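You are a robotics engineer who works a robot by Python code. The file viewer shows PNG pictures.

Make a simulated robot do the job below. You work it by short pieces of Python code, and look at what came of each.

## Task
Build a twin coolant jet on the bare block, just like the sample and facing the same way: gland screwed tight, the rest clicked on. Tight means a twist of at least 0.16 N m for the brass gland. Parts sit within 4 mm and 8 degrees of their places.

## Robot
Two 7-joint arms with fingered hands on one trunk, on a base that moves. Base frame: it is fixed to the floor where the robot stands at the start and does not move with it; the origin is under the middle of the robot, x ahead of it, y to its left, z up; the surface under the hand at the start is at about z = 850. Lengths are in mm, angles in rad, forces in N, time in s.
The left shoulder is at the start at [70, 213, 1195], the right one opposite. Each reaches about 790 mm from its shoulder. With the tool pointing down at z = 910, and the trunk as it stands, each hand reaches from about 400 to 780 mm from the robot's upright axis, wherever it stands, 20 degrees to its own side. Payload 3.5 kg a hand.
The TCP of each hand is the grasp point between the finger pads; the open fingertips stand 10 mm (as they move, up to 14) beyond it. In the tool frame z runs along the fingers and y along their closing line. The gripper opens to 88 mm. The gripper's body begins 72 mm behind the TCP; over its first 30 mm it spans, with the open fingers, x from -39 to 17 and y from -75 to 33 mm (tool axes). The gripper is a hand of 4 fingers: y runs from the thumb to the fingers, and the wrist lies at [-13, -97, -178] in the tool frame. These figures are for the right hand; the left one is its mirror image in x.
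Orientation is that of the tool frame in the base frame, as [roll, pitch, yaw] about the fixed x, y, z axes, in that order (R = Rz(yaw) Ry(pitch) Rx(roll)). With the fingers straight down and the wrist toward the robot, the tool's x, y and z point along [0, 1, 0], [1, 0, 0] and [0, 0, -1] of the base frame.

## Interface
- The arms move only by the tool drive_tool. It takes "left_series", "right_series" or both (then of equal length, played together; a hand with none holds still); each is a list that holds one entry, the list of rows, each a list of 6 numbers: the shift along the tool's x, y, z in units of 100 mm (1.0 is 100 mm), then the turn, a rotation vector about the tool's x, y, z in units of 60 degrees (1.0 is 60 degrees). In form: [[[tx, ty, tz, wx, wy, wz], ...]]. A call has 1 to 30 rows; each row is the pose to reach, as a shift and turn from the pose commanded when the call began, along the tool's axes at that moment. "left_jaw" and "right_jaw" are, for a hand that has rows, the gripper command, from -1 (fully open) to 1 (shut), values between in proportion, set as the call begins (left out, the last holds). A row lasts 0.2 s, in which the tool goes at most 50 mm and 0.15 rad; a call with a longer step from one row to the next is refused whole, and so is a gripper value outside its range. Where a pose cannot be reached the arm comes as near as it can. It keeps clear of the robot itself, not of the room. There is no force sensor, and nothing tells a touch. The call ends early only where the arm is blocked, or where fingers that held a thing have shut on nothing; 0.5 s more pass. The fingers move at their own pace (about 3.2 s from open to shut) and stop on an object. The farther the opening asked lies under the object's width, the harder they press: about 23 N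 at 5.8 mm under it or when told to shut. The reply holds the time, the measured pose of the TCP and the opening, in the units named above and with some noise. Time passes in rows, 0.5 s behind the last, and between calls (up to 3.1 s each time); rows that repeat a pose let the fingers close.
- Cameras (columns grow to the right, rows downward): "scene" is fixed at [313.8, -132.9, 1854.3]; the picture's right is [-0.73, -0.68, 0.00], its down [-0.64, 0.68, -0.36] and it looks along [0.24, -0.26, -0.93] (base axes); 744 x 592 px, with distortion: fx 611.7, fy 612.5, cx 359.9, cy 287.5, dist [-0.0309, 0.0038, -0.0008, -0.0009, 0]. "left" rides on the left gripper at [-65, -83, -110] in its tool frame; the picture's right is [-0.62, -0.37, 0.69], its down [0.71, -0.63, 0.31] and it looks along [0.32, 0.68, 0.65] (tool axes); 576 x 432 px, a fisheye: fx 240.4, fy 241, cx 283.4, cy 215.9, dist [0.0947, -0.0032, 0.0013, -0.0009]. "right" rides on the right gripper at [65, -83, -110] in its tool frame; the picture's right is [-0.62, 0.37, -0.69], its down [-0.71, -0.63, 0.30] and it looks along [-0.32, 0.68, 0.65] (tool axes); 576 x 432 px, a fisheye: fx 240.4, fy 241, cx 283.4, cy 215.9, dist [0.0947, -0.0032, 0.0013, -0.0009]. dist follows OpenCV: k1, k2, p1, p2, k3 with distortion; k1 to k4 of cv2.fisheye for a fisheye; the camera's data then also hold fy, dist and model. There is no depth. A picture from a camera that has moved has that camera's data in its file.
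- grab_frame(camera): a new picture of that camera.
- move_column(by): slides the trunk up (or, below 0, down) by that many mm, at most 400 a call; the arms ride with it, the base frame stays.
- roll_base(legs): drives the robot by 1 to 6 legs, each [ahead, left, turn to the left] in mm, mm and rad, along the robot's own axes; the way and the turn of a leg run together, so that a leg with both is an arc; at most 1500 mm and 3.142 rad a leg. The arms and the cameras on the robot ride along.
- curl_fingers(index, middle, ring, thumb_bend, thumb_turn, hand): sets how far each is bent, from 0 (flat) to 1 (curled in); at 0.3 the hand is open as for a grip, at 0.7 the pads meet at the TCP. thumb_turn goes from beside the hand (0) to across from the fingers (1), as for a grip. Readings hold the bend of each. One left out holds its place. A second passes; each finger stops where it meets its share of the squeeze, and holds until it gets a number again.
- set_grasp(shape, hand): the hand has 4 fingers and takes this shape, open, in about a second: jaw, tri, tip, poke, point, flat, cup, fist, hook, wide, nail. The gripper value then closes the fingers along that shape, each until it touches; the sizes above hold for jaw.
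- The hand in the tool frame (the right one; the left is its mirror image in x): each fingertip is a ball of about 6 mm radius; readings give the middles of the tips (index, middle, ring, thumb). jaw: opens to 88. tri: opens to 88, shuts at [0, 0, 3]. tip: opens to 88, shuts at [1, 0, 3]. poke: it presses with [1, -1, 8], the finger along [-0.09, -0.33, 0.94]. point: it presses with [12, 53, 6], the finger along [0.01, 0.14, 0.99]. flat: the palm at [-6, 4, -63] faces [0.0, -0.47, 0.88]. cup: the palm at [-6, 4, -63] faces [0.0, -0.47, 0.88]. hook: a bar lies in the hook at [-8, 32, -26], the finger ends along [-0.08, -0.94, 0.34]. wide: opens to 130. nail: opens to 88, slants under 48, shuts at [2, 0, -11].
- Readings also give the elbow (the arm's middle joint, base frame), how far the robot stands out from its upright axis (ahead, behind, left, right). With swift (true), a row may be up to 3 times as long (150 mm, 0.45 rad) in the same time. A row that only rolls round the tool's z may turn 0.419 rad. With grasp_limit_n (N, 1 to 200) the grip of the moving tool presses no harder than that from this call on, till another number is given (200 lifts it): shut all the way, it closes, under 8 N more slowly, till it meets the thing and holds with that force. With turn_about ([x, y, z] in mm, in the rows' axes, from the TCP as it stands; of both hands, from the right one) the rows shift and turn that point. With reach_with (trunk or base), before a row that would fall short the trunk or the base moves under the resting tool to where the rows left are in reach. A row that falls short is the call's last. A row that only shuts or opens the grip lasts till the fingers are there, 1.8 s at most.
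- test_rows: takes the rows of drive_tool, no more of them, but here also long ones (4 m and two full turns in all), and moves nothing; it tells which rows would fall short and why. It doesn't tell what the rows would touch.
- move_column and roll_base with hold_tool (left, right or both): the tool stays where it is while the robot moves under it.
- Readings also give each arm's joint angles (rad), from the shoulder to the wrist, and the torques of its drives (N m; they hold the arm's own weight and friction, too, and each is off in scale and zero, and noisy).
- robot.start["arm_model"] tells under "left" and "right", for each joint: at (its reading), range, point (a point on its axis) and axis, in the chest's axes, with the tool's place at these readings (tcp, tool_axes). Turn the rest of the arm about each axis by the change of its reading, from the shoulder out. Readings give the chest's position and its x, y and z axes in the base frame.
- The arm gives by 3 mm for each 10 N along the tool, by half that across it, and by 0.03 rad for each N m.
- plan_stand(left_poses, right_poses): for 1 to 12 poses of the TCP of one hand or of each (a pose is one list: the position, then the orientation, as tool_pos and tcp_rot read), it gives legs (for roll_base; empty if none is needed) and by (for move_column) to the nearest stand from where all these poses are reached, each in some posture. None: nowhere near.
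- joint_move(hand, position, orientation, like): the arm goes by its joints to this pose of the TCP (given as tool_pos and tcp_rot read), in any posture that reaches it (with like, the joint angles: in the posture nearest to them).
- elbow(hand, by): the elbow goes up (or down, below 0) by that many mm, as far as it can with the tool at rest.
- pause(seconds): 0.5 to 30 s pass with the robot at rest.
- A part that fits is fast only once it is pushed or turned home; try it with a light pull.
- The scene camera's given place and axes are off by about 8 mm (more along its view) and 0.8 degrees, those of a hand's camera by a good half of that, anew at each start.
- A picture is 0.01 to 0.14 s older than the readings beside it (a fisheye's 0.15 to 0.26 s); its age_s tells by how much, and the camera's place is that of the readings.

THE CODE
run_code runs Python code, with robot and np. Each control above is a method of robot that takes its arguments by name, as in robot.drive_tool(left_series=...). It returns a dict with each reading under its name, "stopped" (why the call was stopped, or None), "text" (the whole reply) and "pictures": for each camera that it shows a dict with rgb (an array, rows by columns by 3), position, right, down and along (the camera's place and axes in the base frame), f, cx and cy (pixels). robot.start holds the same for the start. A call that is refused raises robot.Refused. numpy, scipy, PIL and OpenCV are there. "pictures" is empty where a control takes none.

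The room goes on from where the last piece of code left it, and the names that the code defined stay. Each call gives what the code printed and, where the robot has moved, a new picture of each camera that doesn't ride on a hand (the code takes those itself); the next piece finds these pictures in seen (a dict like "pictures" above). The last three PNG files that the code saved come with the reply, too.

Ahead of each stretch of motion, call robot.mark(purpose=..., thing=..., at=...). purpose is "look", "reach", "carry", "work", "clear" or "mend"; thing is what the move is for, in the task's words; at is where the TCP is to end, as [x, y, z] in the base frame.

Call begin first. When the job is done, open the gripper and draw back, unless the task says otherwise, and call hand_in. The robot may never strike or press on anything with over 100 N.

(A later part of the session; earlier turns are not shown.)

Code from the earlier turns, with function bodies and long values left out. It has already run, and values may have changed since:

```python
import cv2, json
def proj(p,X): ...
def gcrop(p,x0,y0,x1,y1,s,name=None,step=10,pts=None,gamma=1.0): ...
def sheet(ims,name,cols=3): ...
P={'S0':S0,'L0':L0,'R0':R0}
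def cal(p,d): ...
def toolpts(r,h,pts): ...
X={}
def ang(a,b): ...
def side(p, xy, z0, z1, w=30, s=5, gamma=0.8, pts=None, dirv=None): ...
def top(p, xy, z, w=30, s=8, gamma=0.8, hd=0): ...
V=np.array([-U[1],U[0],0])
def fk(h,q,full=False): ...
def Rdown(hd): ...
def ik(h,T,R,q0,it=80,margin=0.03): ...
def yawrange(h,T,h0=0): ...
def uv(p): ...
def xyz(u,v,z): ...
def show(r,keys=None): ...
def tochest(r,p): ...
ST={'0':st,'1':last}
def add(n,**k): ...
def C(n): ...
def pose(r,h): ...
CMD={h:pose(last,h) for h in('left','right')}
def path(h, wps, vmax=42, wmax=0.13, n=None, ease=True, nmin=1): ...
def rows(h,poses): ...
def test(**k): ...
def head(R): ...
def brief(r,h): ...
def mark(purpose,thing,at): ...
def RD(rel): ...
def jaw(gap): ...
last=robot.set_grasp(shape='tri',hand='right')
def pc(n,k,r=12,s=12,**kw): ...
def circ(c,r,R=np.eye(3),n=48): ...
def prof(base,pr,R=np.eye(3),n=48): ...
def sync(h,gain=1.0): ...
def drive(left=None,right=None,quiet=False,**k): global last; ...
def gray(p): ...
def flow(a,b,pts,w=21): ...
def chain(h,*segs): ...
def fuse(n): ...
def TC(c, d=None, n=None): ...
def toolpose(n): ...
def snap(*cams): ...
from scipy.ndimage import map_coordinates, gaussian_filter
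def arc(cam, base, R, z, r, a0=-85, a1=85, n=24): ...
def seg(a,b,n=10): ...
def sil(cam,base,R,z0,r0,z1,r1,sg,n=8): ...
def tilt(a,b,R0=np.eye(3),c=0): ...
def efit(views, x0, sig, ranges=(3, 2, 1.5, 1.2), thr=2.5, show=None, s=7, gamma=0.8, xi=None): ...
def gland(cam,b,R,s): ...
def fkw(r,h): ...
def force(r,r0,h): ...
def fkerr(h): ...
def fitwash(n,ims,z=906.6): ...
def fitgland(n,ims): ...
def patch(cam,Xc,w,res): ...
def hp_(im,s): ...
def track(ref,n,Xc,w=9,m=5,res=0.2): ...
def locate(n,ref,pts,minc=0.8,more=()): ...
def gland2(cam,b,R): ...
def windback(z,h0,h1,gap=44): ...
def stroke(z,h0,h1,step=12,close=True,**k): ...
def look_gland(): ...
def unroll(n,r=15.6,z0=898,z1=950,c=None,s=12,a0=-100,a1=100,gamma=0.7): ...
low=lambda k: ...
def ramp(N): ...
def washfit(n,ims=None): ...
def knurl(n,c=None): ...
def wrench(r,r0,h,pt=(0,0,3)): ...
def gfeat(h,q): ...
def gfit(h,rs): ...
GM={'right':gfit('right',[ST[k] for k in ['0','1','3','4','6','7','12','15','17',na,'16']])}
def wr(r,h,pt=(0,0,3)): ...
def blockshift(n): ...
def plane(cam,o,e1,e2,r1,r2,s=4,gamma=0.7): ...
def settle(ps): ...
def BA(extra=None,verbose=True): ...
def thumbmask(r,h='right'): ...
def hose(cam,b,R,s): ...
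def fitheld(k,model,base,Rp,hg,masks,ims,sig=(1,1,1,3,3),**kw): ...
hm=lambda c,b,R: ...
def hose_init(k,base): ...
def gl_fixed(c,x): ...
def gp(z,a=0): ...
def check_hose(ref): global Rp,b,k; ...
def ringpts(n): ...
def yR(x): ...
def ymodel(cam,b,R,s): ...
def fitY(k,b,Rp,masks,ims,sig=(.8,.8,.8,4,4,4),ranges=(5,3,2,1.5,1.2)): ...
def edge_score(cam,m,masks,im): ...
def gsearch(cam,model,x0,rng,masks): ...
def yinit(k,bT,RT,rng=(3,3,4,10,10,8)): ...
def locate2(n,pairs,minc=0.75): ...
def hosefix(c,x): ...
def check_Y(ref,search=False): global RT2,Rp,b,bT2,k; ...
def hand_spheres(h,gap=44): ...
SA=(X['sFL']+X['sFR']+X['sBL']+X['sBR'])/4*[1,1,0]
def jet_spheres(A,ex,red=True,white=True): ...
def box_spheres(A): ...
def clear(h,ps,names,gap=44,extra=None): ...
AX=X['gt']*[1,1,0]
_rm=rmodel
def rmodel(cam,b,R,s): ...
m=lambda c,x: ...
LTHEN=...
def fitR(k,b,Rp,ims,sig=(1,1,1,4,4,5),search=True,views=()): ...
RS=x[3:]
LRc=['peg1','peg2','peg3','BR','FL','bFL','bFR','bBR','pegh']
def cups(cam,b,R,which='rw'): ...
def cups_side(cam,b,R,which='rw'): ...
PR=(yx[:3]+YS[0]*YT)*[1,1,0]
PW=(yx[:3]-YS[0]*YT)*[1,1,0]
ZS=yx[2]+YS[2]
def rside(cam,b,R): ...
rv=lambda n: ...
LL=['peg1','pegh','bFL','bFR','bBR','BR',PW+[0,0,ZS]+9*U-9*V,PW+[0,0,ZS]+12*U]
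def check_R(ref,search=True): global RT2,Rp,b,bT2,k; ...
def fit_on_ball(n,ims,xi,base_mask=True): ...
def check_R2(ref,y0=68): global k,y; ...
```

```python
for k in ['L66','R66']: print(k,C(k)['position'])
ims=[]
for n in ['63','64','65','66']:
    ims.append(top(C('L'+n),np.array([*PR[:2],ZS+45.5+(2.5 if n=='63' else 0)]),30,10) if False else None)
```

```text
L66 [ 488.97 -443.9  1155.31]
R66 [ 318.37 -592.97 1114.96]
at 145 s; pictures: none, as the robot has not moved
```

```python
print(SA,[k for k in X])
hd=np.radians(-19.2)
SR=np.array([*SA[:2],0])+24.1*V
ims=[top(C('L'+n),PR,ZS+45.5+dz,26,8,0.7,hd) for n,dz in(('62',9),('63',3),('64',0.7),('65',0),('66',0))]
ims+=[top(C(k),SR,ZS+45.5,26,8,0.7,hd) for k in ('L54','L55','L56') if k in P]
sheet(ims,'a.png',4)
print([k for k in P])
```

```text
[ 716.98 -286.43    0.  ] ['sw', 'w', 'sFL', 'sFR', 'sBR', 'sBL', 'srL', 'srR', 'rA', 'rB', 'g', 'stud', 'bBL', 'bFL', 'bFR', 'bBR', 'BL', 'FL', 'tBL', 'tFL', 'BR', 'FR', 'hose', 'peg1', 'wash', 'Yr', 'Yw', 'peg2', 'peg3', 'gt', 'pegh', 'ht', 'Pr', 'Pw']
['S0', 'L0', 'R0', 'R1', 'S1', 'L1', 'R2', 'S2', 'L2', 'R3', 'L3', 'S3', 'R4', 'L4', 'R5', 'L5', 'R6', 'L6', 'S6', 'R7', 'R8', 'R9', 'R10', 'R11', 'L11', 'S11', 'R12', 'L12', 'R13', 'L13', 'R14', 'L14', 'R15', 'R16', 'L16', 'R17', 'R18', 'L18', 'R19', 'L19', 'R20', 'L20', 'R21', 'L21', 'R22', 'L22', 'R23', 'L23', 'R24', 'L24', 'R25', 'L25', 'R26', 'R27', 'L27', 'R28', 'L28', 'R29', 'L29', 'R30', 'L30', 'R31', 'L31', 'R32', 'L32', 'R33', 'L33', 'S33', 'R34', 'R35', 'R36', 'R37', 'R38', 'L38', 'S38', 'R39', 'R40', 'R41', 'R42', 'R43', 'R44', 'L44', 'S44', 'R45', 'R46', 'R47', 'L47', 'S47', 'R48', 'R49', 'R50', 'R51', 'R52', 'R53', 'R54', 'R55', 'L55', 'S55', 'L56', 'L57', 'L58', 'R58', 'S58', 'L59', 'R59', 'L60', 'R60', 'L61',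 'R61', 'L62', 'R62', 'L63', 'R63', 'L64', 'R64', 'L65', 'R65', 'L66', 'R66']
at 145 s; pictures: a.png
```

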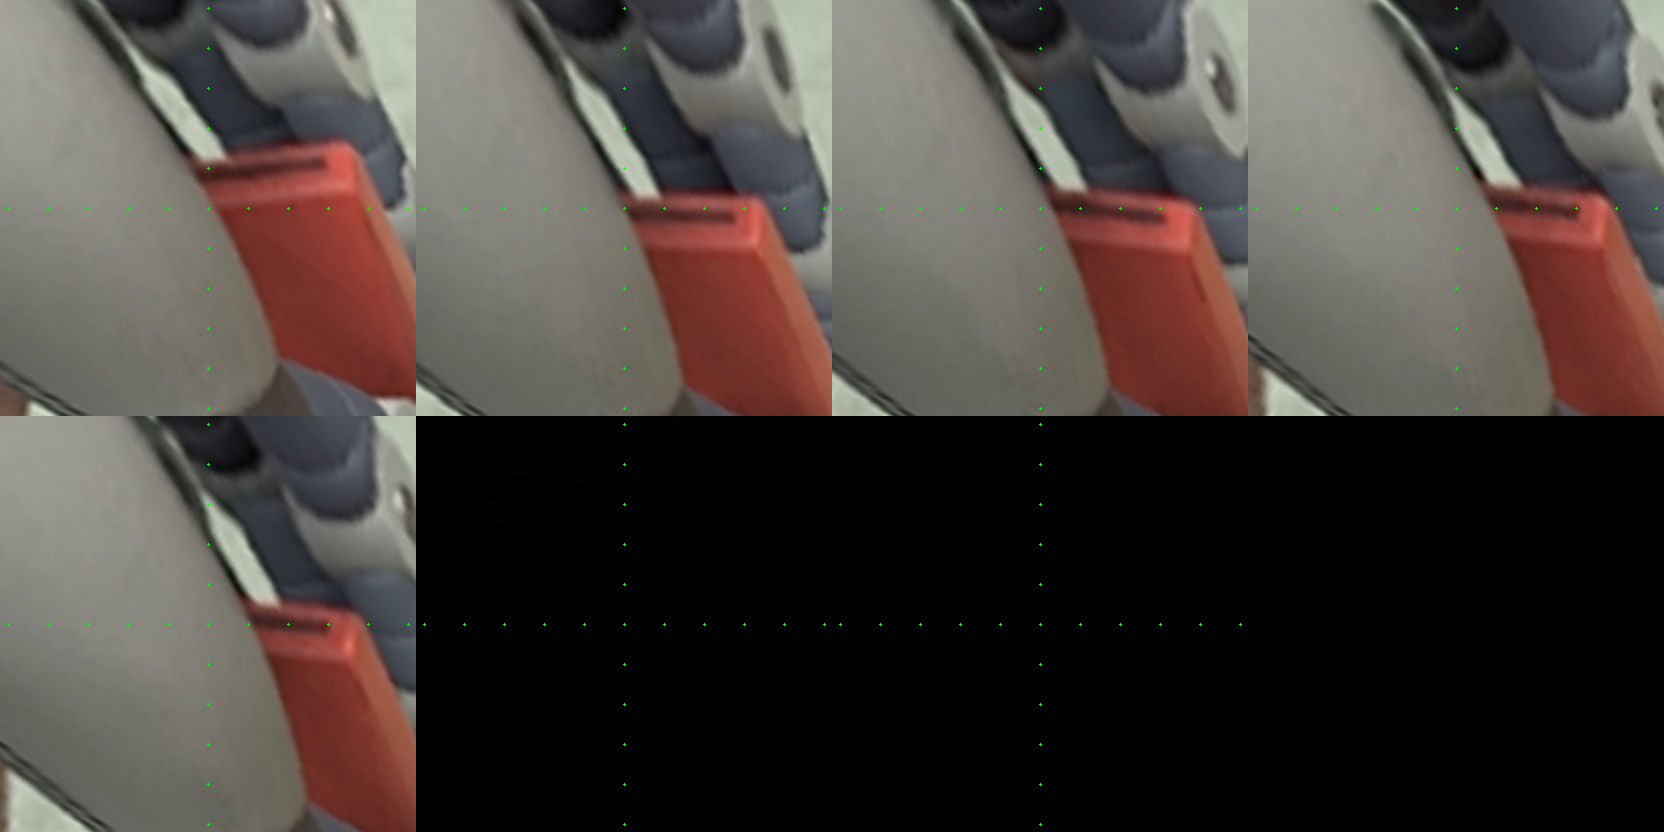

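```python
for n in range(47,56):
    s=ST[str(n)];p,R=pose(s,'right');pc_,Rc=s['cmd']['right']
    print(n,s['t'],p,'hd %.1f cmd %.1f'%(np.degrees(np.arctan2(R[1,1],R[0,1])),np.degrees(np.arctan2(Rc[1,1],Rc[0,1]))),s['right_finger_gap'],wr(s,'right'))
for n in range(56,67):
    s=ST[str(n)];p,R=pose(s,'left');pc_,Rc=s['cmd']['left']
    print(n,s['t'],p,'hd %.1f cmd %.1f'%(np.degrees(np.arctan2(R[1,1],R[0,1])),np.degrees(np.arctan2(Rc[1,1],Rc[0,1]))),s['left_finger_gap'],wr(s,'left',(3,0,8)),s['left_fingertips'])
print(X['srL'],X['srR'],X['sw'],X['Pr'],X['Pw'])
sheet([gcrop(P['L'+str(n)],232,190,400,320,3,gamma=0.7) for n in range(55,67)],'a.png',4)
```

```text
47 113.4 [ 574.  -425.1 1063.7] hd -16.2 cmd -16.0 12.9 [ 0.67 -0.66 -0.64  0.01 -0.01  0.05]
48 114.4 [ 571.  -428.6 1042.8] hd -15.0 cmd -15.0 12.9 [-0.82 -0.81  1.73  0.02  0.02  0.05]
49 115.7 [ 572.4 -430.2 1036.6] hd -14.8 cmd -15.0 11.4 [ 1.   -0.82  0.17 -0.    0.01 -0.01]
50 116.9 [ 572.  -429.2 1033.9] hd -21.1 cmd -21.3 11.1 [ 1.17 -0.23 -0.49  0.   -0.01  0.03]
51 117.8 [ 572.7 -428.7 1031.5] hd -18.5 cmd -18.9 11.2 [ 2.53  0.69 -2.57 -0.01  0.   -0.05]
52 118.8 [ 571.1 -428.9 1031.6] hd -14.7 cmd -14.9 11.1 [ 2.58  1.1  -2.35  0.01 -0.02  0.02]
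53 119.8 [ 571.8 -429.1 1033.4] hd -14.7 cmd -14.9 11.3 [ 3.73 -1.2   4.32 -0.01 -0.   -0.06]
54 120.7 [ 571.5 -429.4 1030.1] hd -14.9 cmd -14.9 12.4 [ 4.26  0.93 -6.74 -0.01  0.01  0.04]
55 126.5 [ 418.  -600.3 1009.2] hd 33.5 cmd 33.0 47.3 [ 0.66  0.67 -1.05  0.   -0.01 -0.04]
56 128.0 [ 787.8 -257.3  873.4] hd -81.4 cmd -81.5 40.2 [ 0.04 -0.53 -0.46 -0.    0.    0.02] [[-5.0, 25.7, 4.4], [8.6, 26.5, 2.8], [23.0, 26.9, 0.3], [-0.2, -26.9, 2.5]]
57 130.0 [ 786.5 -256.2  871. ] hd -81.4 cmd -81.5 15.5 [-0.28 -0.06 -0.33  0.   -0.    0.02] [[-6.0, 14.6, 3.0], [10.3, 15.2, 3.7], [22.9, 8.9, 0.0], [0.2, -14.5, 2.0]]
58 135.1 [ 579.6 -405.9 1083.5] hd -17.1 cmd -17.0 15.3 [-1.21  1.    1.49  0.   -0.01  0.05] [[-3.3, 13.6, 3.2], [10.8, 14.6, 3.0], [23.5, 8.0, 1.0], [1.2, -15.3, 1.9]]
59 136.8 [ 580.8 -407.1 1064.7] hd -17.6 cmd -18.0 15.3 [ 0.5  -0.34 -1.28 -0.01 -0.01  0.06] [[-3.3, 13.6, 3.2], [10.8, 14.6, 3.0], [23.5, 8.0, 1.0], [1.2, -15.3, 1.9]]
60 138.5 [ 581.6 -407.7 1054.5] hd -16.8 cmd -17.0 15.3 [ 1.46  1.02  0.88  0.   -0.01  0.02] [[-6.5, 10.6, 3.1], [10.2, 15.0, 3.6], [23.5, 8.0, 1.0], [3.7, -15.0, 2.8]]
61 139.4 [ 582.1 -407.8 1054.4] hd -10.0 cmd -10.0 15.3 [ 1.96 -0.17  0.78  0.01  0.    0.04] [[-4.6, 11.4, 2.6], [9.7, 13.3, 2.7], [23.5, 8.0, 1.0], [1.2, -14.6, 2.0]]
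62 140.5 [ 582.7 -408.3 1060.4] hd -11.4 cmd -12.0 15.4 [-0.4   0.48  0.19  0.   -0.01 -0.05] [[-4.8, 14.1, 2.7], [9.7, 13.3, 2.7], [23.5, 8.0, 1.0], [-1.6, -14.5, 1.8]]
63 141.9 [ 580.9 -407.5 1054.4] hd -17.4 cmd -18.0 14.9 [ 1.46  0.24 -1.25 -0.01 -0.01 -0.  ] [[-6.2, 12.5, 3.1], [9.7, 13.3, 2.7], [23.5, 8.0, 1.0], [1.3, -14.9, 2.3]]
64 143.3 [ 582.5 -409.  1050.1] hd -18.0 cmd -18.0 14.9 [  3.96  -2.62 -11.41  -0.01   0.     0.04] [[-7.5, 11.3, 3.5], [10.4, 14.1, 1.7], [23.5, 8.0, 1.0], [1.0, -16.7, 2.0]]
65 144.2 [ 582.3 -410.8 1048.7] hd -17.9 cmd -18.0 14.6 [  3.69  -0.43 -12.73  -0.01  -0.01   0.11] [[-7.2, 8.8, 1.6], [10.4, 14.1, 1.7], [23.5, 8.0, 1.0], [0.1, -14.3, 1.7]]
66 145.1 [ 580.6 -411.  1050.1] hd -18.2 cmd -18.0 13.8 [ 2.78  3.41  5.92 -0.02 -0.02  0.21] [[-5.5, 9.5, 3.1], [10.0, 15.0, 2.5], [23.5, 8.0, 1.0], [0.1, -14.3, 1.7]]
[ 731.12 -245.67 1087.53] [ 719.06 -281.03 1087.41] [ 709.25 -308.27 1087.76] [ 582.4  -404.36 1052.64] [ 563.88 -448.81 1052.71]
at 145 s; pictures: none, as the robot has not moved
```

```python
def slotdir(k,c,z,v0=-14,v1=-4,hd=np.radians(-19.2),du=0):
    cam=C(k);u=np.array([np.cos(hd),np.sin(hd),0]);v=np.array([-u[1],u[0],0])
    vs=np.arange(v0,v1,0.5);us=np.arange(-3,3.01,0.05)+du;o=[]
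    for a in vs:
        W=np.array([c[0],c[1],z])+a*v+us[:,None]*u;q=proj(cam,W)
        g=map_coordinates(cam['rgb'][...,0].astype(float),[q[:,1],q[:,0]],order=3)
        from scipy.ndimage import gaussian_filter1d as gf
        o.append(us[gf(g,12,order=2,mode='nearest')[20:-20].argmax()+20])
    pf=np.polyfit(vs,o,1);return -np.degrees(np.arctan(pf[0])),pf[1],np.std(o-np.polyval(pf,vs))
for n,dz,v1 in(('63',3,-3),('64',.7,-4),('65',0,-6),('66',0,-7)): print(n,slotdir('L'+n,PR,ZS+45.5+dz,-13,v1,du=-.5))
sheet([gcrop(P['L'+str(n)],232,190,400,320,3,gamma=0.7) for n in range(58,67)],'b.png',3)
```

```text
63 (np.float64(-2.535727676968876), np.float64(-0.6021428571428672), np.float64(0.052593454236923916))
64 (np.float64(-10.019447996827259), np.float64(1.1403680770553677), np.float64(0.2430771404244317))
65 (np.float64(-6.5446607700794805), np.float64(1.1757142857142695), np.float64(0.027649976366944988))
66 (np.float64(-6.957290580350984), np.float64(1.2632867132866965), np.float64(0.02626463406048135))
at 145 s; pictures: b.png
```

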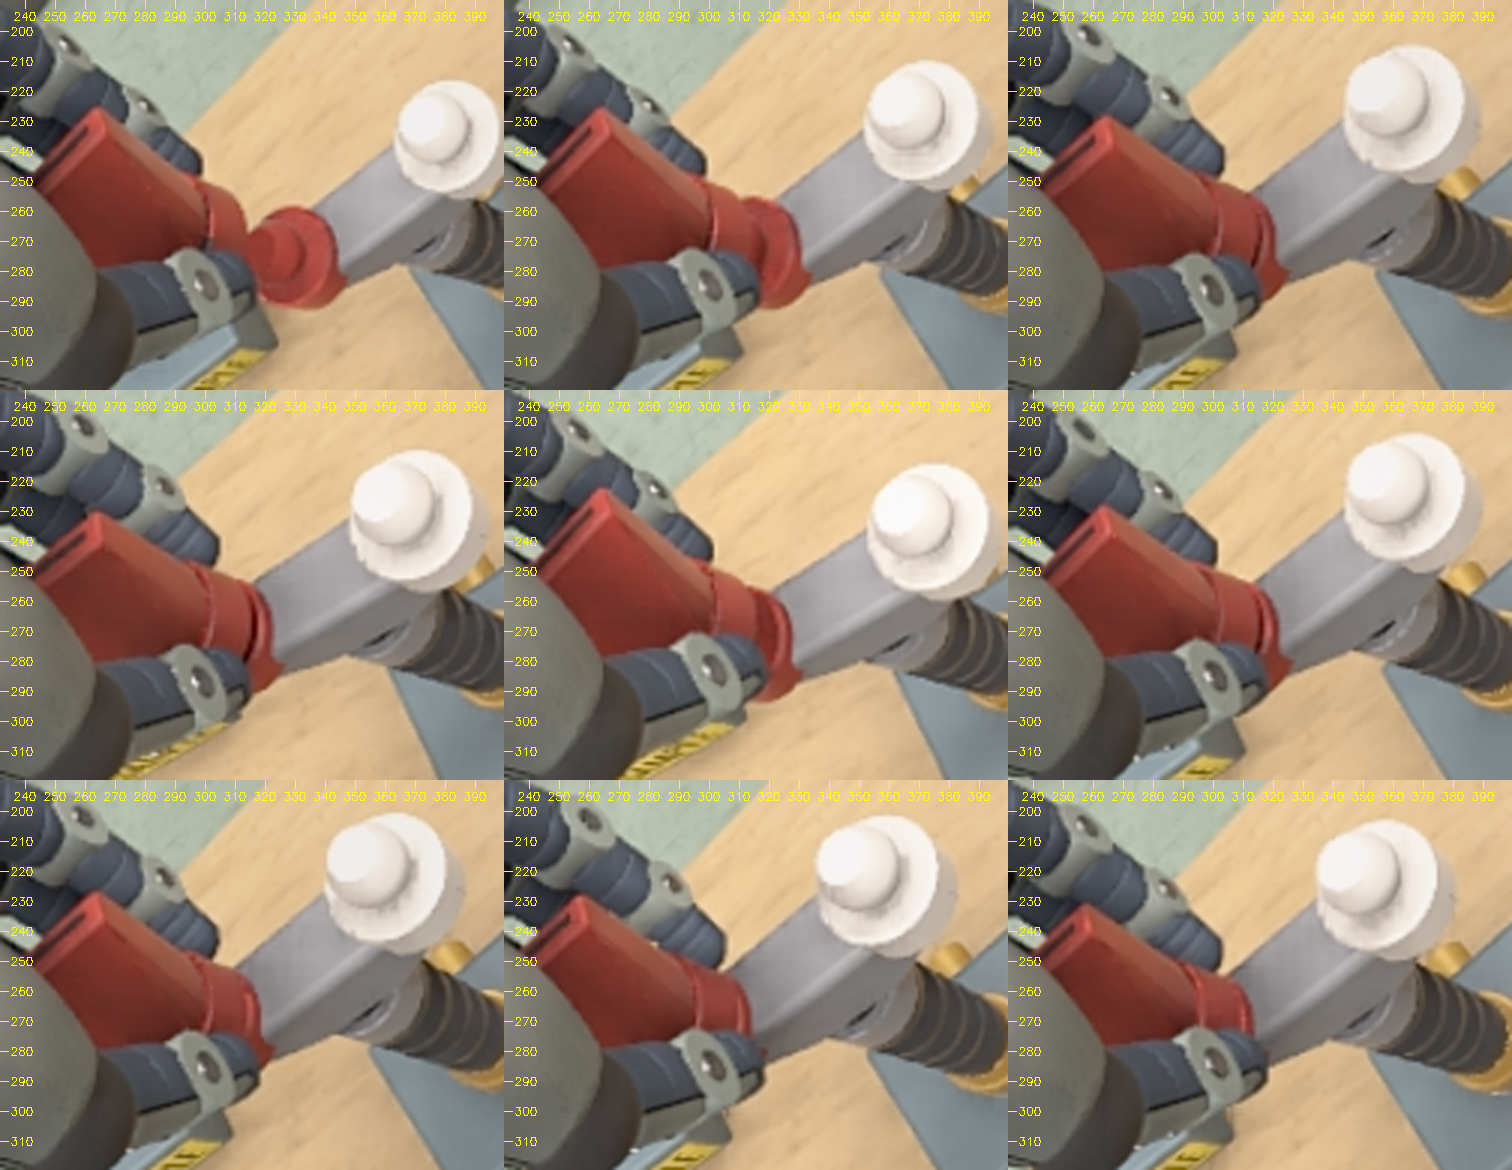

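```python
print([(j['range']) for j in robot.start['arm_model']['left']['joints']] if 'joints' in robot.start['arm_model']['left'] else robot.start['arm_model']['left'])
for n in range(58,67):
    s=ST[str(n)];print(n,np.array(s['left_joint torques'])-gfeat('left',s['left_joint angles'])@GM['left'],s['left_joint angles'])
sheet([gcrop(P[k],225,95,325,185,7,gamma=0.7) for k in ('R55','R66')],'b.png',2)
```

```text
{'at': [2.48744, -0.11973, 0.94073, 1.38649, 0.95749, -0.37734, -0.03176], 'range': [[-1.15192, 2.96706], [-0.40143, 2.56563], [-2.56563, 2.56563], [0.03491, 2.51327], [-1.46608, 1.46608], [-2.00713, 2.00713], [-3.00197, 3.00197]], 'point': [[66.9, 147.0, 0.1], [66.9, 214.5, 0.0], [120.2, 204.0, 70.0], [256.4, 156.4, 220.6], [385.1, -22.5, 183.1], [447.0, -21.7, 145.7], [480.3, -21.7, 101.9]], 'axis': [[0.0, -1.0, 0.0013], [-0.7952, 0.0008, 0.6064], [-0.602, 0.1183, -0.7897], [0.6852, 0.5843, -0.4348], [0.5167, 0.0308, 0.8556], [0.0254, -0.9995, 0.0207], [-0.6052, 0.0011, 0.7961]], 'slides': [False, False, False, False, False, False, False], 'tcp': [544.6, -34.5, -31.7], 'tool_axes': [[-0.0002, 1.0, -0.0015], [1.0, 0.0002, 0.0043], [0.0043, -0.0015, -1.0]]}
58 [ 0.75 -0.4   0.22  0.16  0.16 -0.12  0.02] [2.393, -0.094, 1.08, 1.702, 1.065, -0.105, 0.236]
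59 [-0.37  0.53 -0.23  0.53 -0.    0.05  0.06] [2.351, -0.059, 1.065, 1.742, 1.018, -0.038, 0.26]
60 [ 0.68  0.08 -0.64 -0.34  0.51  0.23 -0.02] [2.332, -0.079, 1.051, 1.747, 1.018, -0.003, 0.291]
61 [ 0.59  0.25 -0.53 -0.86  0.3   0.36  0.04] [2.335, -0.152, 1.052, 1.688, 1.1, -0.058, 0.391]
62 [ 0.06 -0.52  0.09  0.29  0.07 -0.05 -0.05] [2.346, -0.127, 1.059, 1.698, 1.082, -0.063, 0.361]
63 [-0.4   0.64 -0.62  0.38  0.25  0.14 -0.01] [2.34, -0.08, 1.045, 1.77, 1.012, 0.021, 0.298]
64 [-4.12 -0.81 -2.14  1.26 -0.29 -0.27  0.04] [2.325, -0.093, 1.035, 1.733, 1.004, -0.007, 0.264]
65 [-4.5  -1.16 -3.    2.24  0.21 -0.63  0.01] [2.32, -0.096, 1.031, 1.733, 1.0, 0.0, 0.265]
66 [ 2.77  2.86 -1.05 -0.9   1.49  0.75  0.09] [2.33, -0.091, 1.038, 1.74, 1.0, -0.016, 0.264]
at 145 s; pictures: b.png
```

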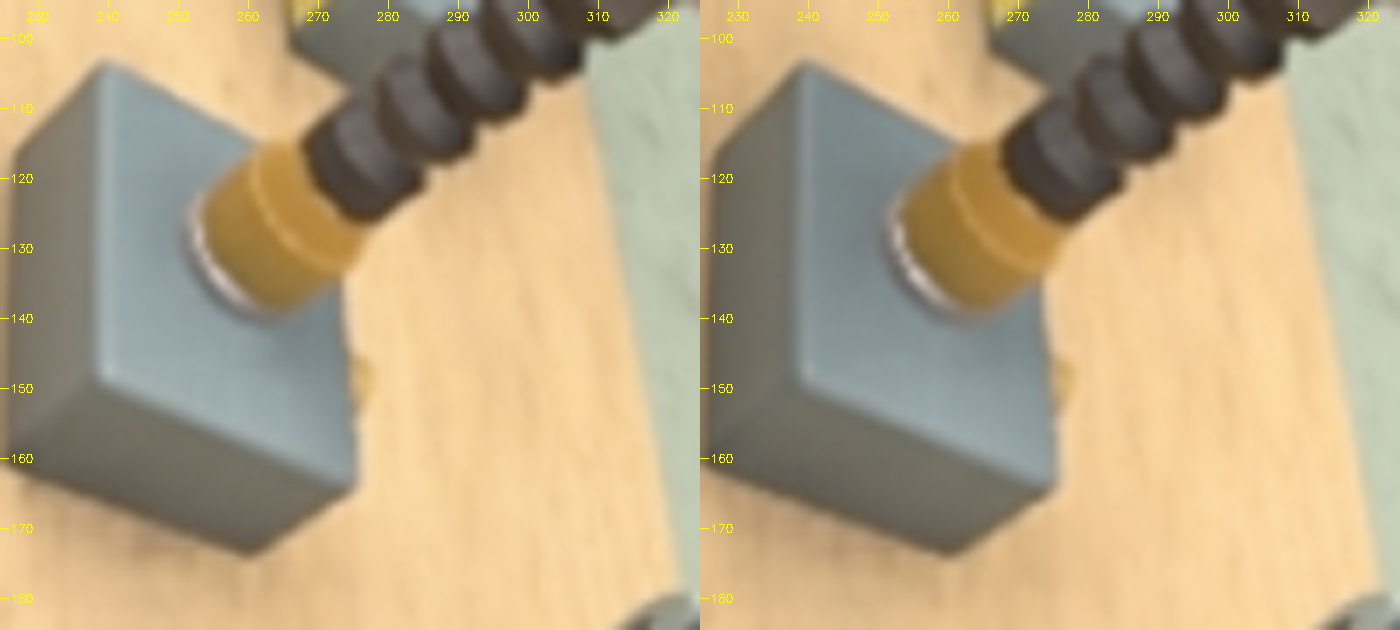

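```python
for n,dz,v1,du in(('58',33,-2,-1),('59',14,-2,0),('60',3,-3,0),('61',3,-3,0),('62',9,-3,5),('63',3,-3,-.5),('64',.7,-4,0),('65',0,-6,0),('66',0,-7,0)): print(n,np.array(slotdir('L'+n,PR,ZS+45.5+dz,-12,v1,du=du)))
ims=[top(C('L'+n),PR,ZS+45.5+dz,26,7,0.7,hd) for n,dz in(('59',14),('60',3),('61',3),('63',3))]
ims+=[top(C('L'+n),AX,ZS,45.5,4,0.7,hd) for n in('58','61','65','66')]
sheet(ims,'a.png',4)
```

```text
58 [-10.44   0.72   0.5 ]
59 [0.08 1.66 0.06]
60 [-8.19  0.99  0.22]
61 [-4.84  1.68  0.04]
62 [7.64 3.81 0.06]
63 [-2.62 -0.59  0.05]
64 [-11.07   1.29   0.27]
65 [-6.74  1.22  0.03]
66 [-7.25  1.31  0.03]
at 145 s; pictures: a.png
```

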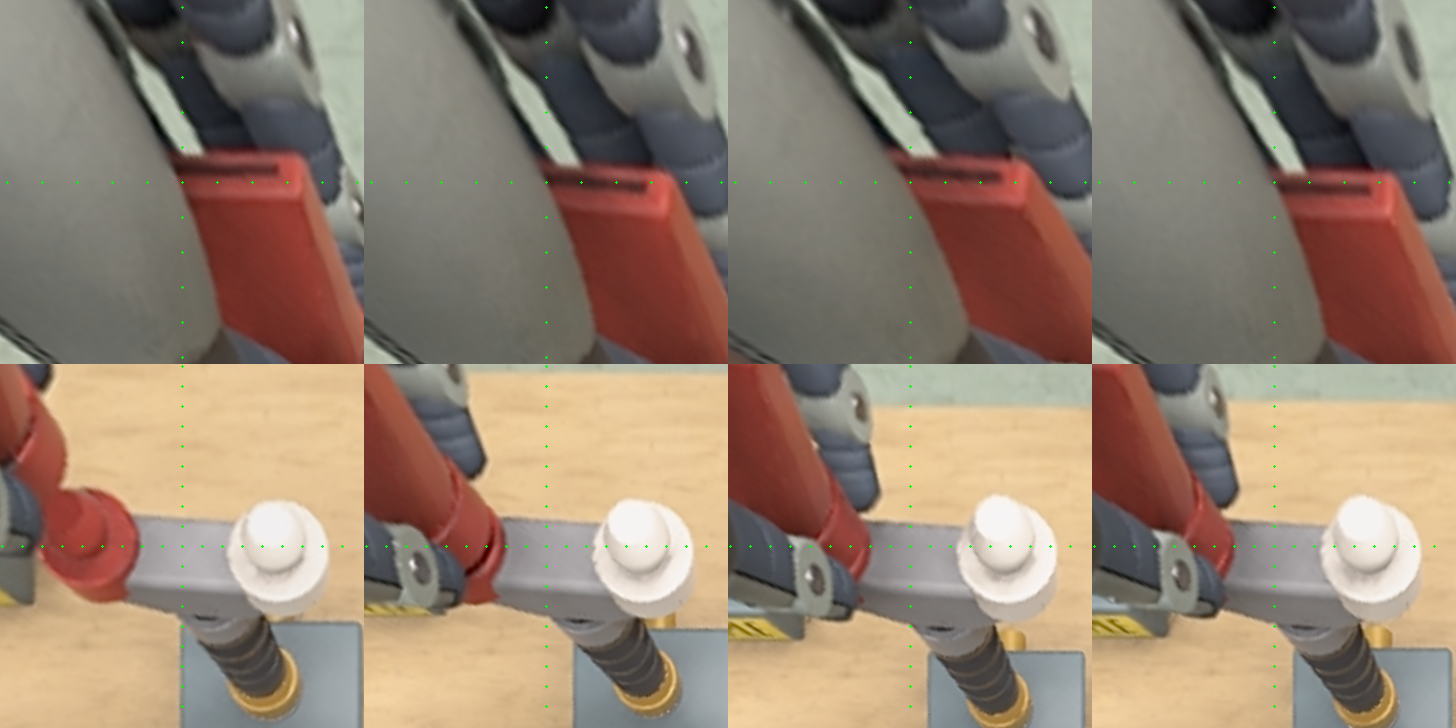

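```python
mark('clear','red flat nozzle',gp(1040.5)[0])
drive(left=[gp(1040.5)]*6,left_jaw=jaw(46))
n=snap('left','right','scene');k='L'+n
locate2(k,[('L66',LL)]);locate2('R'+n,[('R55',LRc)])
print(np.array(slotdir(k,PR,ZS+45.5,-12,-4,du=1)),np.array(slotdir(k,PR,ZS+45.5,-12,12,du=1)))
sheet([top(C(k),PR,ZS+45.5,30,8,0.7,hd),gcrop(P[k],215,205,345,305,5,gamma=0.7),gcrop(P['R'+n],305,20,380,90,7,gamma=0.7)],'a.png',3)
```

```text
left t 146.6 pos [ 582.4 -409.7 1049.6] err [ 0.2  -1.84 -0.71] rot err [ 0.11 -0.04  0.3 ] hd -17.7 gap 45.3 
  tips [[-4.8, 29.2, 3.9], [9.0, 30.1, 3.2], [22.3, 28.9, -0.8], [0.8, -30.4, 2.6]] bend [0.5, 0.49, 0.49, 0.5, 1.0] 
  q [2.332, -0.093, 1.037, 1.738, 1.005, -0.014, 0.269] tau [11.91, 4.23, 3.64, -3.22, 0.18, 0.43, 0.06] chest z 1196.6
   {"left joints allow a turn about the tool's z of": [3.142, -0.349]}
snap 67
L67 ncc [0.96, 0.95, 0.96, 0.96, 0.97, 0.91, 0.94, 0.93] DP [-1.25  0.77  0.19 -0.14  0.16  0.08] res [0.14 0.03 0.28 0.26 0.07 0.16 0.17 0.3 ] tool [ 582.73 -408.27 1050.33]
R67 ncc [0.99, 0.98, 0.99, 0.96, 0.93, 0.98, 0.97, 0.99, 0.97] DP [ 0.51  0.05 -0.92  0.01  0.    0.06] res [0.13 0.14 0.16 0.11 0.05 0.1  0.17 0.03 0.08] tool [ 419.02 -599.17 1008.95]
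[-7.9   1.59  0.05] [-1.23  0.91  1.09]
at 147 s; pictures: scene, a.png
```

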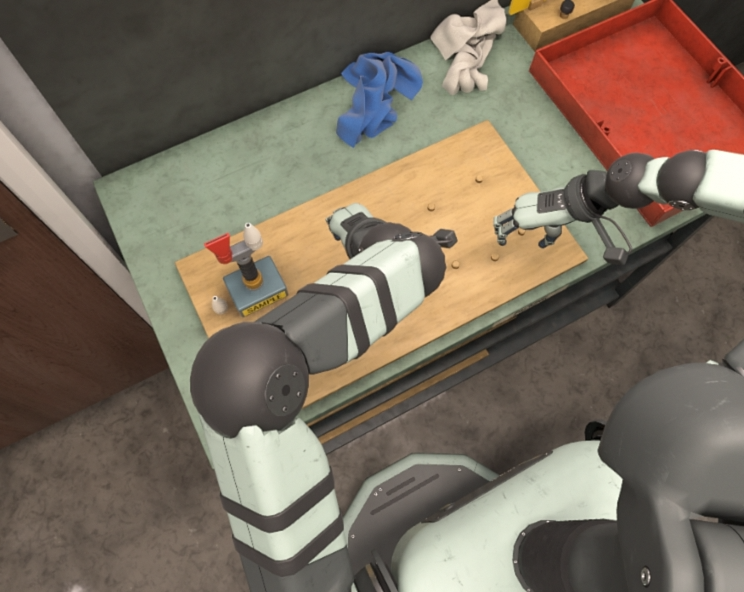

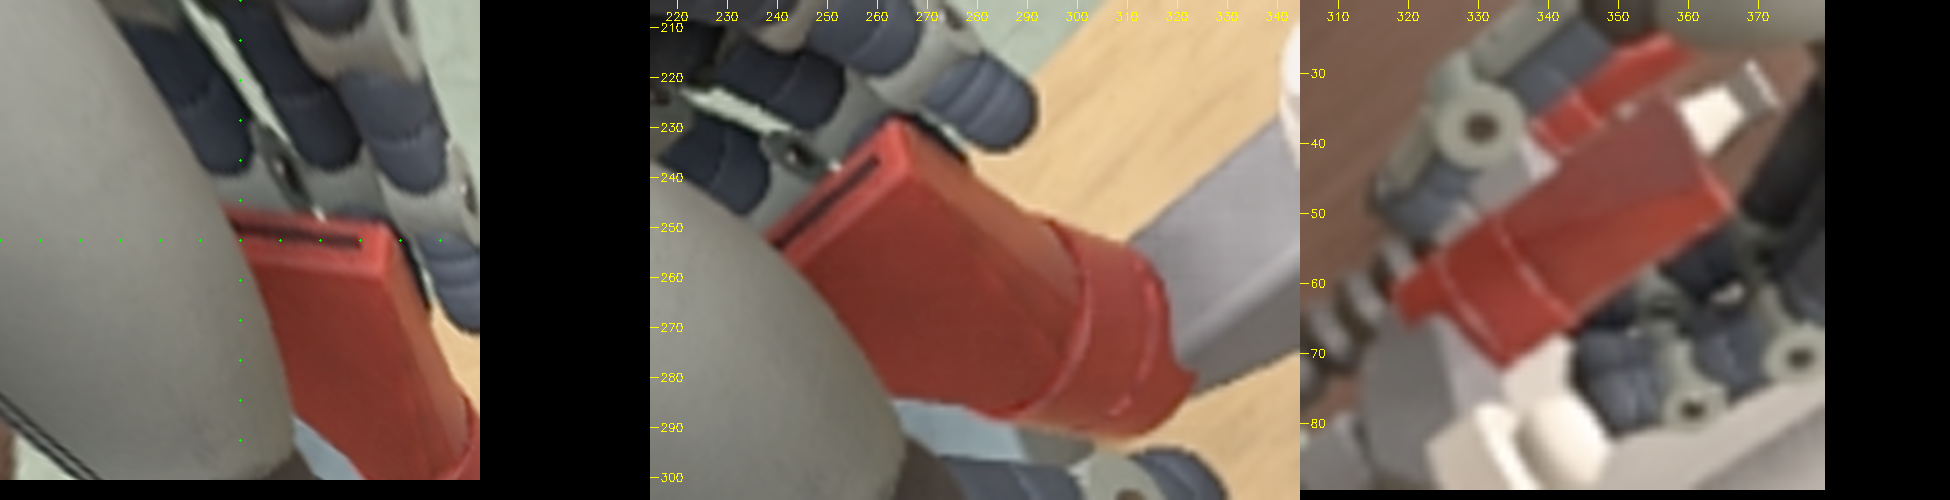

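```python
def rtop(cam,b,R):
    r,hc,ht,a,t,e=RS;W=lambda x,y,z:np.array(b)+R@np.array([x,y,z])
    return [seg(W(-a,0,ht),W(a,0,ht),10),seg(W(-a,t,ht),sil(cam,b,R,hc,r-e,hc+1,r-e,1,2)[0][0],12),seg(W(a,t,ht),sil(cam,b,R,hc,r-e,hc+1,r-e,-1,2)[0][0],12),sil(cam,b,R,0,r,hc,r,1,5),sil(cam,b,R,0,r,hc,r,-1,5)]
ims=[]
y=efit([(C('L67'),lambda c,x:rmodel(c,x[:3],yR(x[3:]),RS)[1:],[LTHEN]),(C('R67'),lambda c,x:_rm(c,x[:3]+np.array([*x[6:8],x[8]]),yR(x[3:6]),RS)[1:],[])],[*PR[:2],ZS,0,0,65,0,0,0],[.4,.4,.5,.5,.5,15,.4,.4,.4],show=ims,ranges=(1.2,1,1),gamma=0.6,thr=1.8,s=8)
sheet(ims,'a.png',2)
t67,R67=toolpose('L67');print(R67.T@(PR+[0,0,ZS]-t67))
bT=np.array([2.0,-0.3,9.7]);OFF=np.zeros(3);Rt=RD(1.2)
print(gp(ZS,-8),CMD['left'])
print(test(left=[gp(ZS,a) for a in(-4,-8,-2,4,10,14,18)]))
```

```text
fit [ 583.22 -404.34 1041.21    0.4    -0.24   63.39   -0.3     0.87    0.01] 
 sd [0.39 0.17 0.33 0.26 0.4  0.72 0.53 0.43 0.3 ] rms px 0.52 n 99
[ 3.95 -1.1   9.5 ]
(array([ 582.23, -406.38, 1050.41]), array([[ 0.44,  0.9 ,  0.  ],
       [ 0.9 , -0.44, -0.  ],
       [-0.  ,  0.  , -1.  ]])) (array([ 582.2 , -407.86, 1050.31]), array([[ 0.31,  0.95, -0.  ],
       [ 0.95, -0.31, -0.03],
       [-0.03,  0.01, -1.  ]]))
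every row is in reach
left fingertips at the last pose, as now bent (base frame): [[612.0, -412.0, 1046.0], [613.0, -398.0, 1046.0], [612.0, -384.0, 1049.0], [553.0, -408.0, 1047.0]]
at 147 s; pictures: scene, a.png
```

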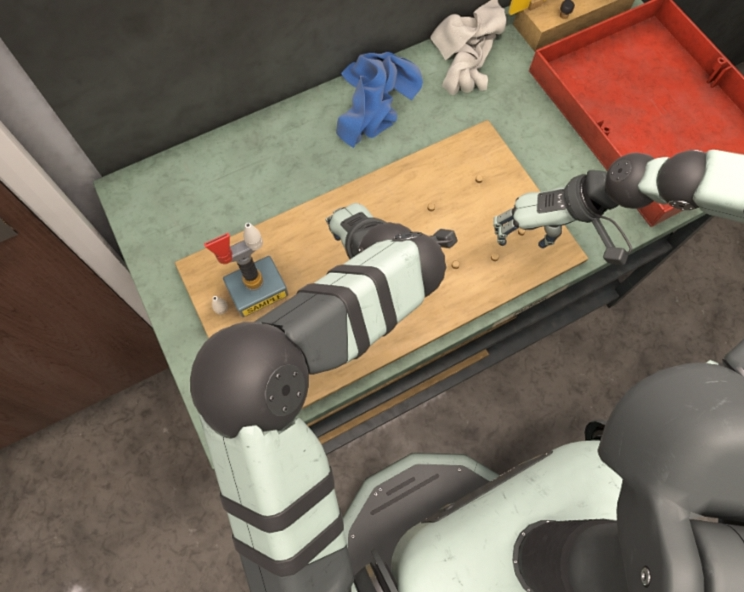

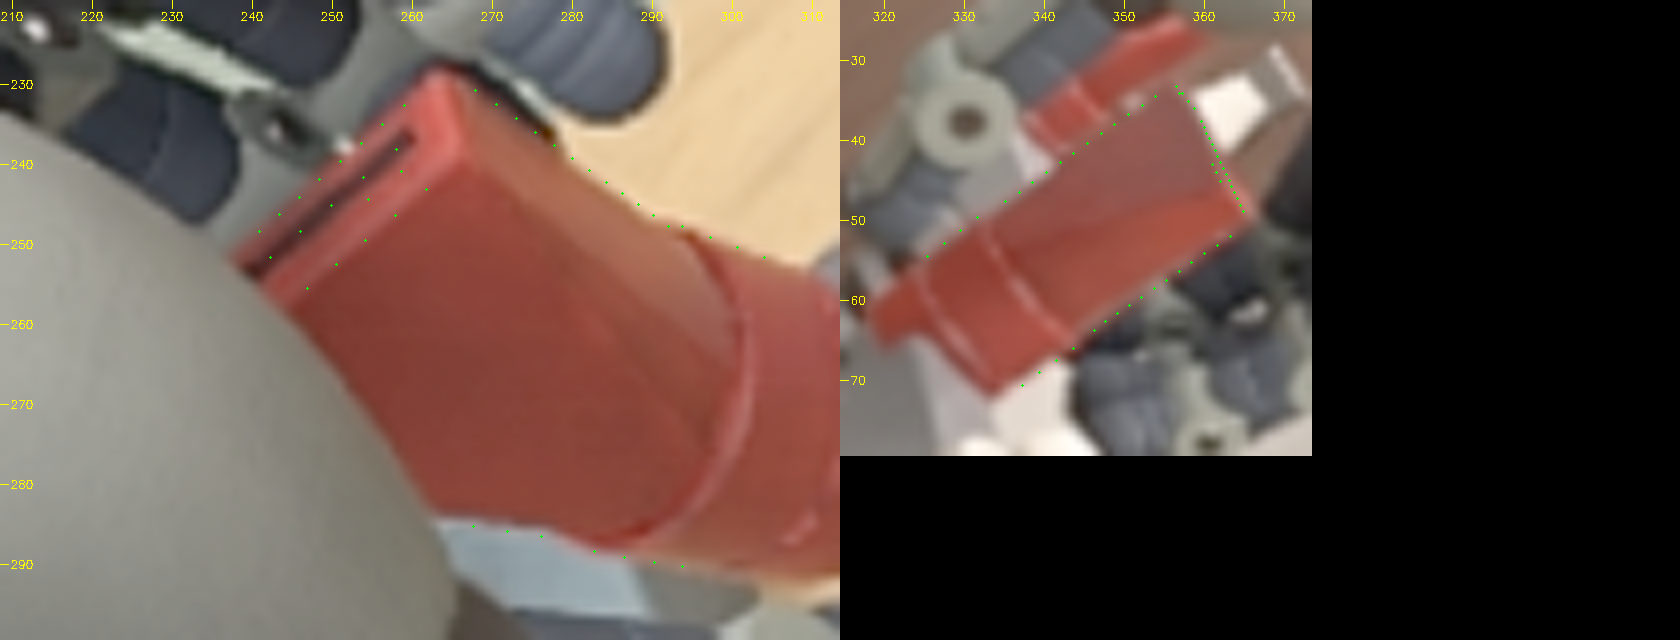

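```python
def chk_yaw(ref='L67'):
    global k
    n=snap('left','right');k='L'+n
    locate2(k,[(ref,LL)]);locate2('R'+n,[('R55',LRc)]);t,R=toolpose(k);bt=R.T@(PR+[0,0,ZS]-t)
    print('slot',np.array(slotdir(k,PR,ZS+45.5,-12,-6,du=1)),'axis in tool',bt,'cmd err',t-CMD['left'][0],'F',wr(last,'left',(*bt[:2],3)))
    sheet([top(C(k),PR,ZS+45.5,30,8,0.7,hd),top(C(k),AX,ZS,40,6,0.7,hd),gcrop(P['R'+n],305,20,380,90,7,gamma=0.7)],'y%s.png'%n,3)
mark('mend','red flat nozzle',gp(ZS,-8)[0])
drive(left=[gp(ZS,-3),gp(ZS,-7)]+[gp(ZS,-8)]*5,left_jaw=1)
print(wr(last,'left',(2,0,3)))
drive(left=[gp(ZS,a) for a in(-5,-1,3,5)])
chk_yaw()
```

```text
left t 148.5 pos [ 582.4 -407.9 1050.5] err [ 0.17 -1.52  0.09] rot err [ 0.27 -0.09  0.37] hd -25.4 gap 17.8 
  tips [[-6.0, 11.9, 3.3], [8.7, 13.8, 3.2], [22.9, 6.0, 1.5], [-1.2, -17.2, 2.4]] bend [0.65, 0.64, 0.7, 0.59, 1.0] 
  q [2.323, -0.049, 1.037, 1.758, 0.956, 0.003, 0.119] tau [12.58, 4.11, 3.99, -2.84, 0.17, 0.31, 0.14] chest z 1196.5
   {"left joints allow a turn about the tool's z of": [2.967, -0.524]}
[-1.51  1.06  0.85 -0.01 -0.02  0.11]
left t 149.8 pos [ 583.1 -409.6 1050.6] err [ 0.42 -3.13  0.19] rot err [ 0.23 -0.02  0.21] hd -12.6 gap 14.0 
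  tips [[-2.8, 11.1, 2.3], [10.0, 12.6, 4.1], [22.6, 7.8, 0.8], [3.7, -17.0, 1.2]] bend [0.66, 0.63, 0.69, 0.6, 1.0] 
  q [2.325, -0.148, 1.047, 1.676, 1.087, -0.07, 0.323] tau [12.34, 6.27, 1.94, -2.85, 1.56, 0.24, 0.01] chest z 1194.0
   {"left joints allow a turn about the tool's z of": [3.142, -0.349]}
snap 68
L68 ncc [0.96, 0.94, 0.91, 0.92, 0.95, 0.57, 0.88, 0.81] DP [ 0.24  0.61 -0.33 -0.2  -0.1   0.16] res [0.1  0.07 0.27 0.19 0.3  0.16 0.34] tool [ 582.34 -409.43 1050.68]
R68 ncc [1.0, 0.99, 0.99, 0.96, 0.96, 0.99, 0.98, 0.99, 1.0] DP [ 1.31 -1.27 -0.24  0.    0.08 -0.01] res [0.12 0.15 0.1  0.12 0.12 0.07 0.19 0.1  0.06] tool [ 418.95 -600.05 1008.48]
slot [-14.04   2.7    0.42] axis in tool [ 4.89 -0.56 10.01] cmd err [-0.34 -2.96  0.27] F [ 0.53  4.72  1.17 -0.01 -0.02  0.1 ]
at 150 s; pictures: scene, y68.png
```

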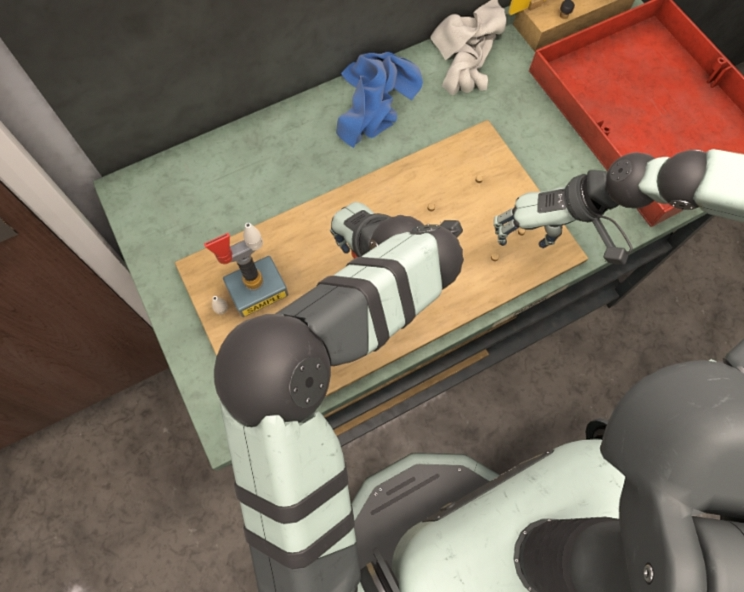

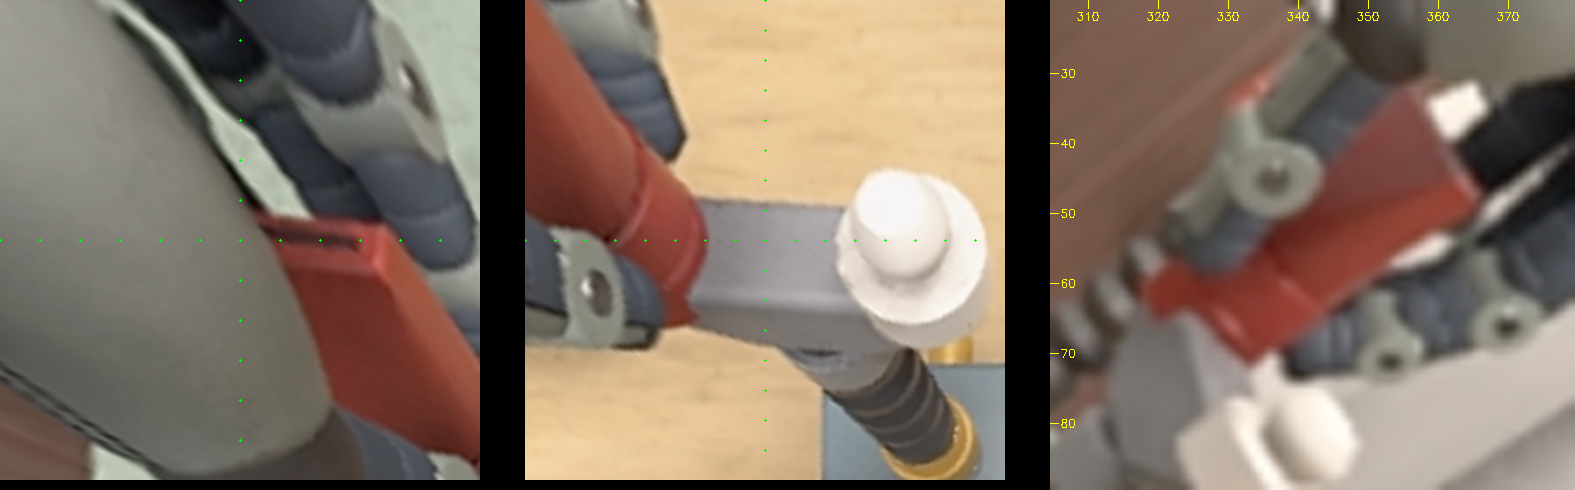

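```python
bT=np.array([3.0,-0.3,9.7])
mark('mend','red flat nozzle',gp(ZS,15)[0])
drive(left=[gp(ZS,a) for a in(8,12,15)])
chk_yaw('L68')
print(np.array(last['left_joint torques'])-gfeat('left',last['left_joint angles'])@GM['left'])
```

```text
left t 150.6 pos [ 583.2 -411.  1049.8] err [ 0.21 -3.54 -0.61] rot err [-0.11  0.15 -0.17] hd -3.0 gap 12.8 
  tips [[-2.3, 9.9, 2.6], [9.5, 14.2, 3.7], [22.6, 7.8, 0.8], [5.4, -17.2, 1.6]] bend [0.68, 0.63, 0.69, 0.6, 1.0] 
  q [2.316, -0.225, 1.049, 1.59, 1.178, -0.14, 0.449] tau [11.58, 6.25, 1.62, -3.01, 1.62, -0.19, 0.15] chest z 1194.0
   {"left joints allow a turn about the tool's z of": [3.316, 0.0]}
snap 69
L69 ncc [0.95, 0.93, 0.92, 0.84, 0.95, 0.0, 0.91, 0.79] DP [-0.48  1.62 -0.75  0.92  0.6   1.6 ] res [0.52 0.54 0.34 0.27 0.24 0.14 0.08] tool [ 583.09 -411.55 1050.38]
R69 ncc [0.99, 0.99, 0.99, 0.96, 0.97, 0.99, 0.98, 0.99, 1.0] DP [ 1.07 -1.14 -0.77  0.02  0.08 -0.02] res [0.1  0.13 0.15 0.1  0.1  0.06 0.25 0.11 0.04] tool [ 418.79 -600.12 1008.63]
slot [-22.69   5.19   0.79] axis in tool [ 7.   -0.78  9.72] cmd err [ 0.1  -4.09 -0.02] F [-0.58  4.8   0.09 -0.    0.    0.31]
[-0.27  1.03 -1.46  0.79  1.25 -0.63  0.09]
at 151 s; pictures: scene, y69.png
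```

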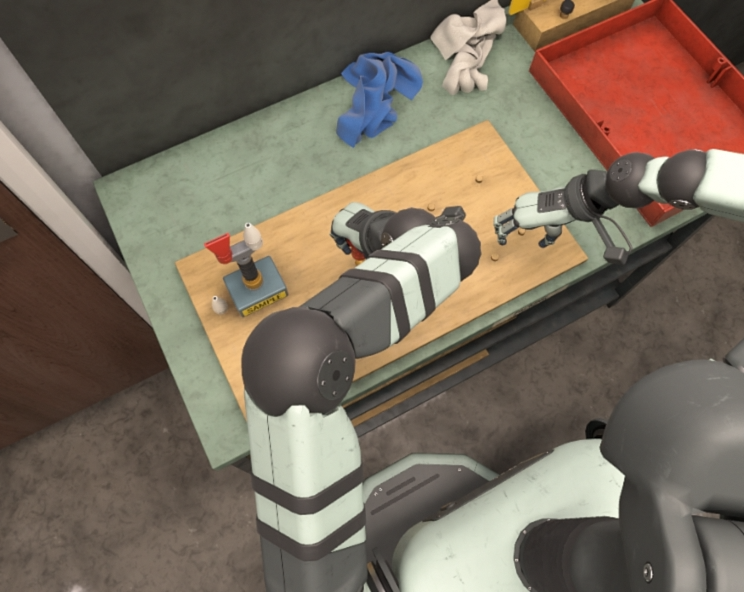

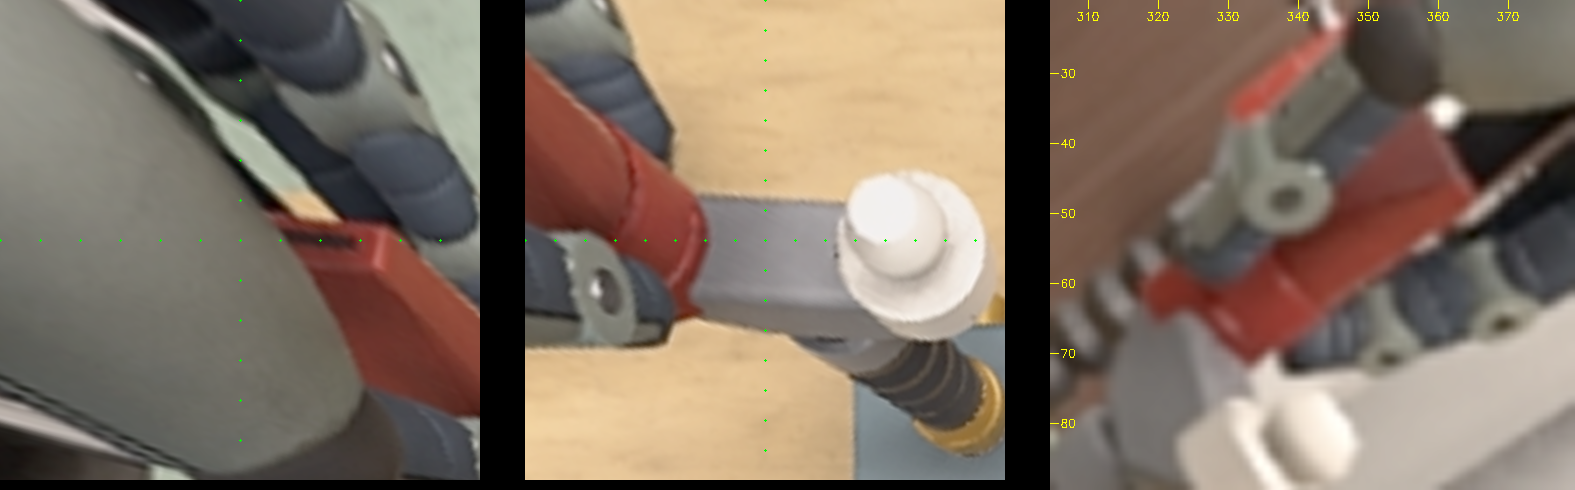

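```python
def shift(kA,kB,xy,z0,z1,w):
    a=side(C(kA),xy,z0,z1,w,8,0.7);b=side(C(kB),xy,z0,z1,w,8,0.7);return a,b
def plane_patch(k,c,w,h,s=6):
    p=C(k);d=np.array(c)-p['position'];d/=np.linalg.norm(d);e=np.cross(d,[0,0,1]);e/=np.linalg.norm(e);f=np.cross(e,d)
    A,Z=np.meshgrid(np.arange(-w,w,1/s),np.arange(h,-h,-1/s));W=np.array(c)+A.reshape(-1,1)*e+Z.reshape(-1,1)*f;q=proj(p,W).astype(np.float32)
    return cv2.remap(p['rgb'],q[:,0].reshape(A.shape),q[:,1].reshape(A.shape),cv2.INTER_CUBIC)
def disp(kA,kB,c,w,h,s=6):
    a=plane_patch(kA,c,w,h,s);b=plane_patch(kB,c,w+4,h+4,s);r=cv2.matchTemplate(b,a,cv2.TM_CCOEFF_NORMED);j,i=np.unravel_index(r.argmax(),r.shape)
    sub=lambda m,z,p:0.5*(m-p)/(m-2*z+p)
    try: return np.array([(i+sub(*r[j,i-1:i+2]))/s-4,4-(j+sub(*r[j-1:j+2,i]))/s,r.max()])
    except: return np.array([np.nan,np.nan,r.max()])
for n in range(58,70): print(n,'white',disp('R55','R%d'%n,PW+[0,0,1036],12,9),'neck',disp('R55','R%d'%n,AX+[0,0,1010],14,10))
sheet([gcrop(P['R'+n],295,20,380,110,6,gamma=0.7) for n in('67','68','69')]+[P['L68']['rgb'],P['L69']['rgb']],'a.png',3)
```

```text
58 white [-0.1   0.09  0.96] neck [-0.07  0.22  0.88]
59 white [0.02 0.12 0.96] neck [0.06 0.2  0.87]
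60 white [0.17 0.26 0.96] neck [0.23 0.31 0.88]
61 white [0.5  0.33 0.95] neck [0.37 0.47 0.87]
62 white [0.07 0.08 0.96] neck [0.09 0.2  0.87]
63 white [0.17 0.21 0.96] neck [0.18 0.29 0.87]
64 white [0.12 0.26 0.96] neck [0.24 0.45 0.86]
65 white [0.26 0.19 0.95] neck [0.25 0.43 0.86]
66 white [-0.05  0.26  0.95] neck [0.08 0.3  0.88]
67 white [-0.04  0.08  0.96] neck [0.01 0.2  0.87]
68 white [-0.11  0.12  0.95] neck [-0.05  0.18  0.87]
69 white [-0.12  0.2   0.94] neck [-0.06  0.26  0.86]
at 151 s; pictures: a.png
```

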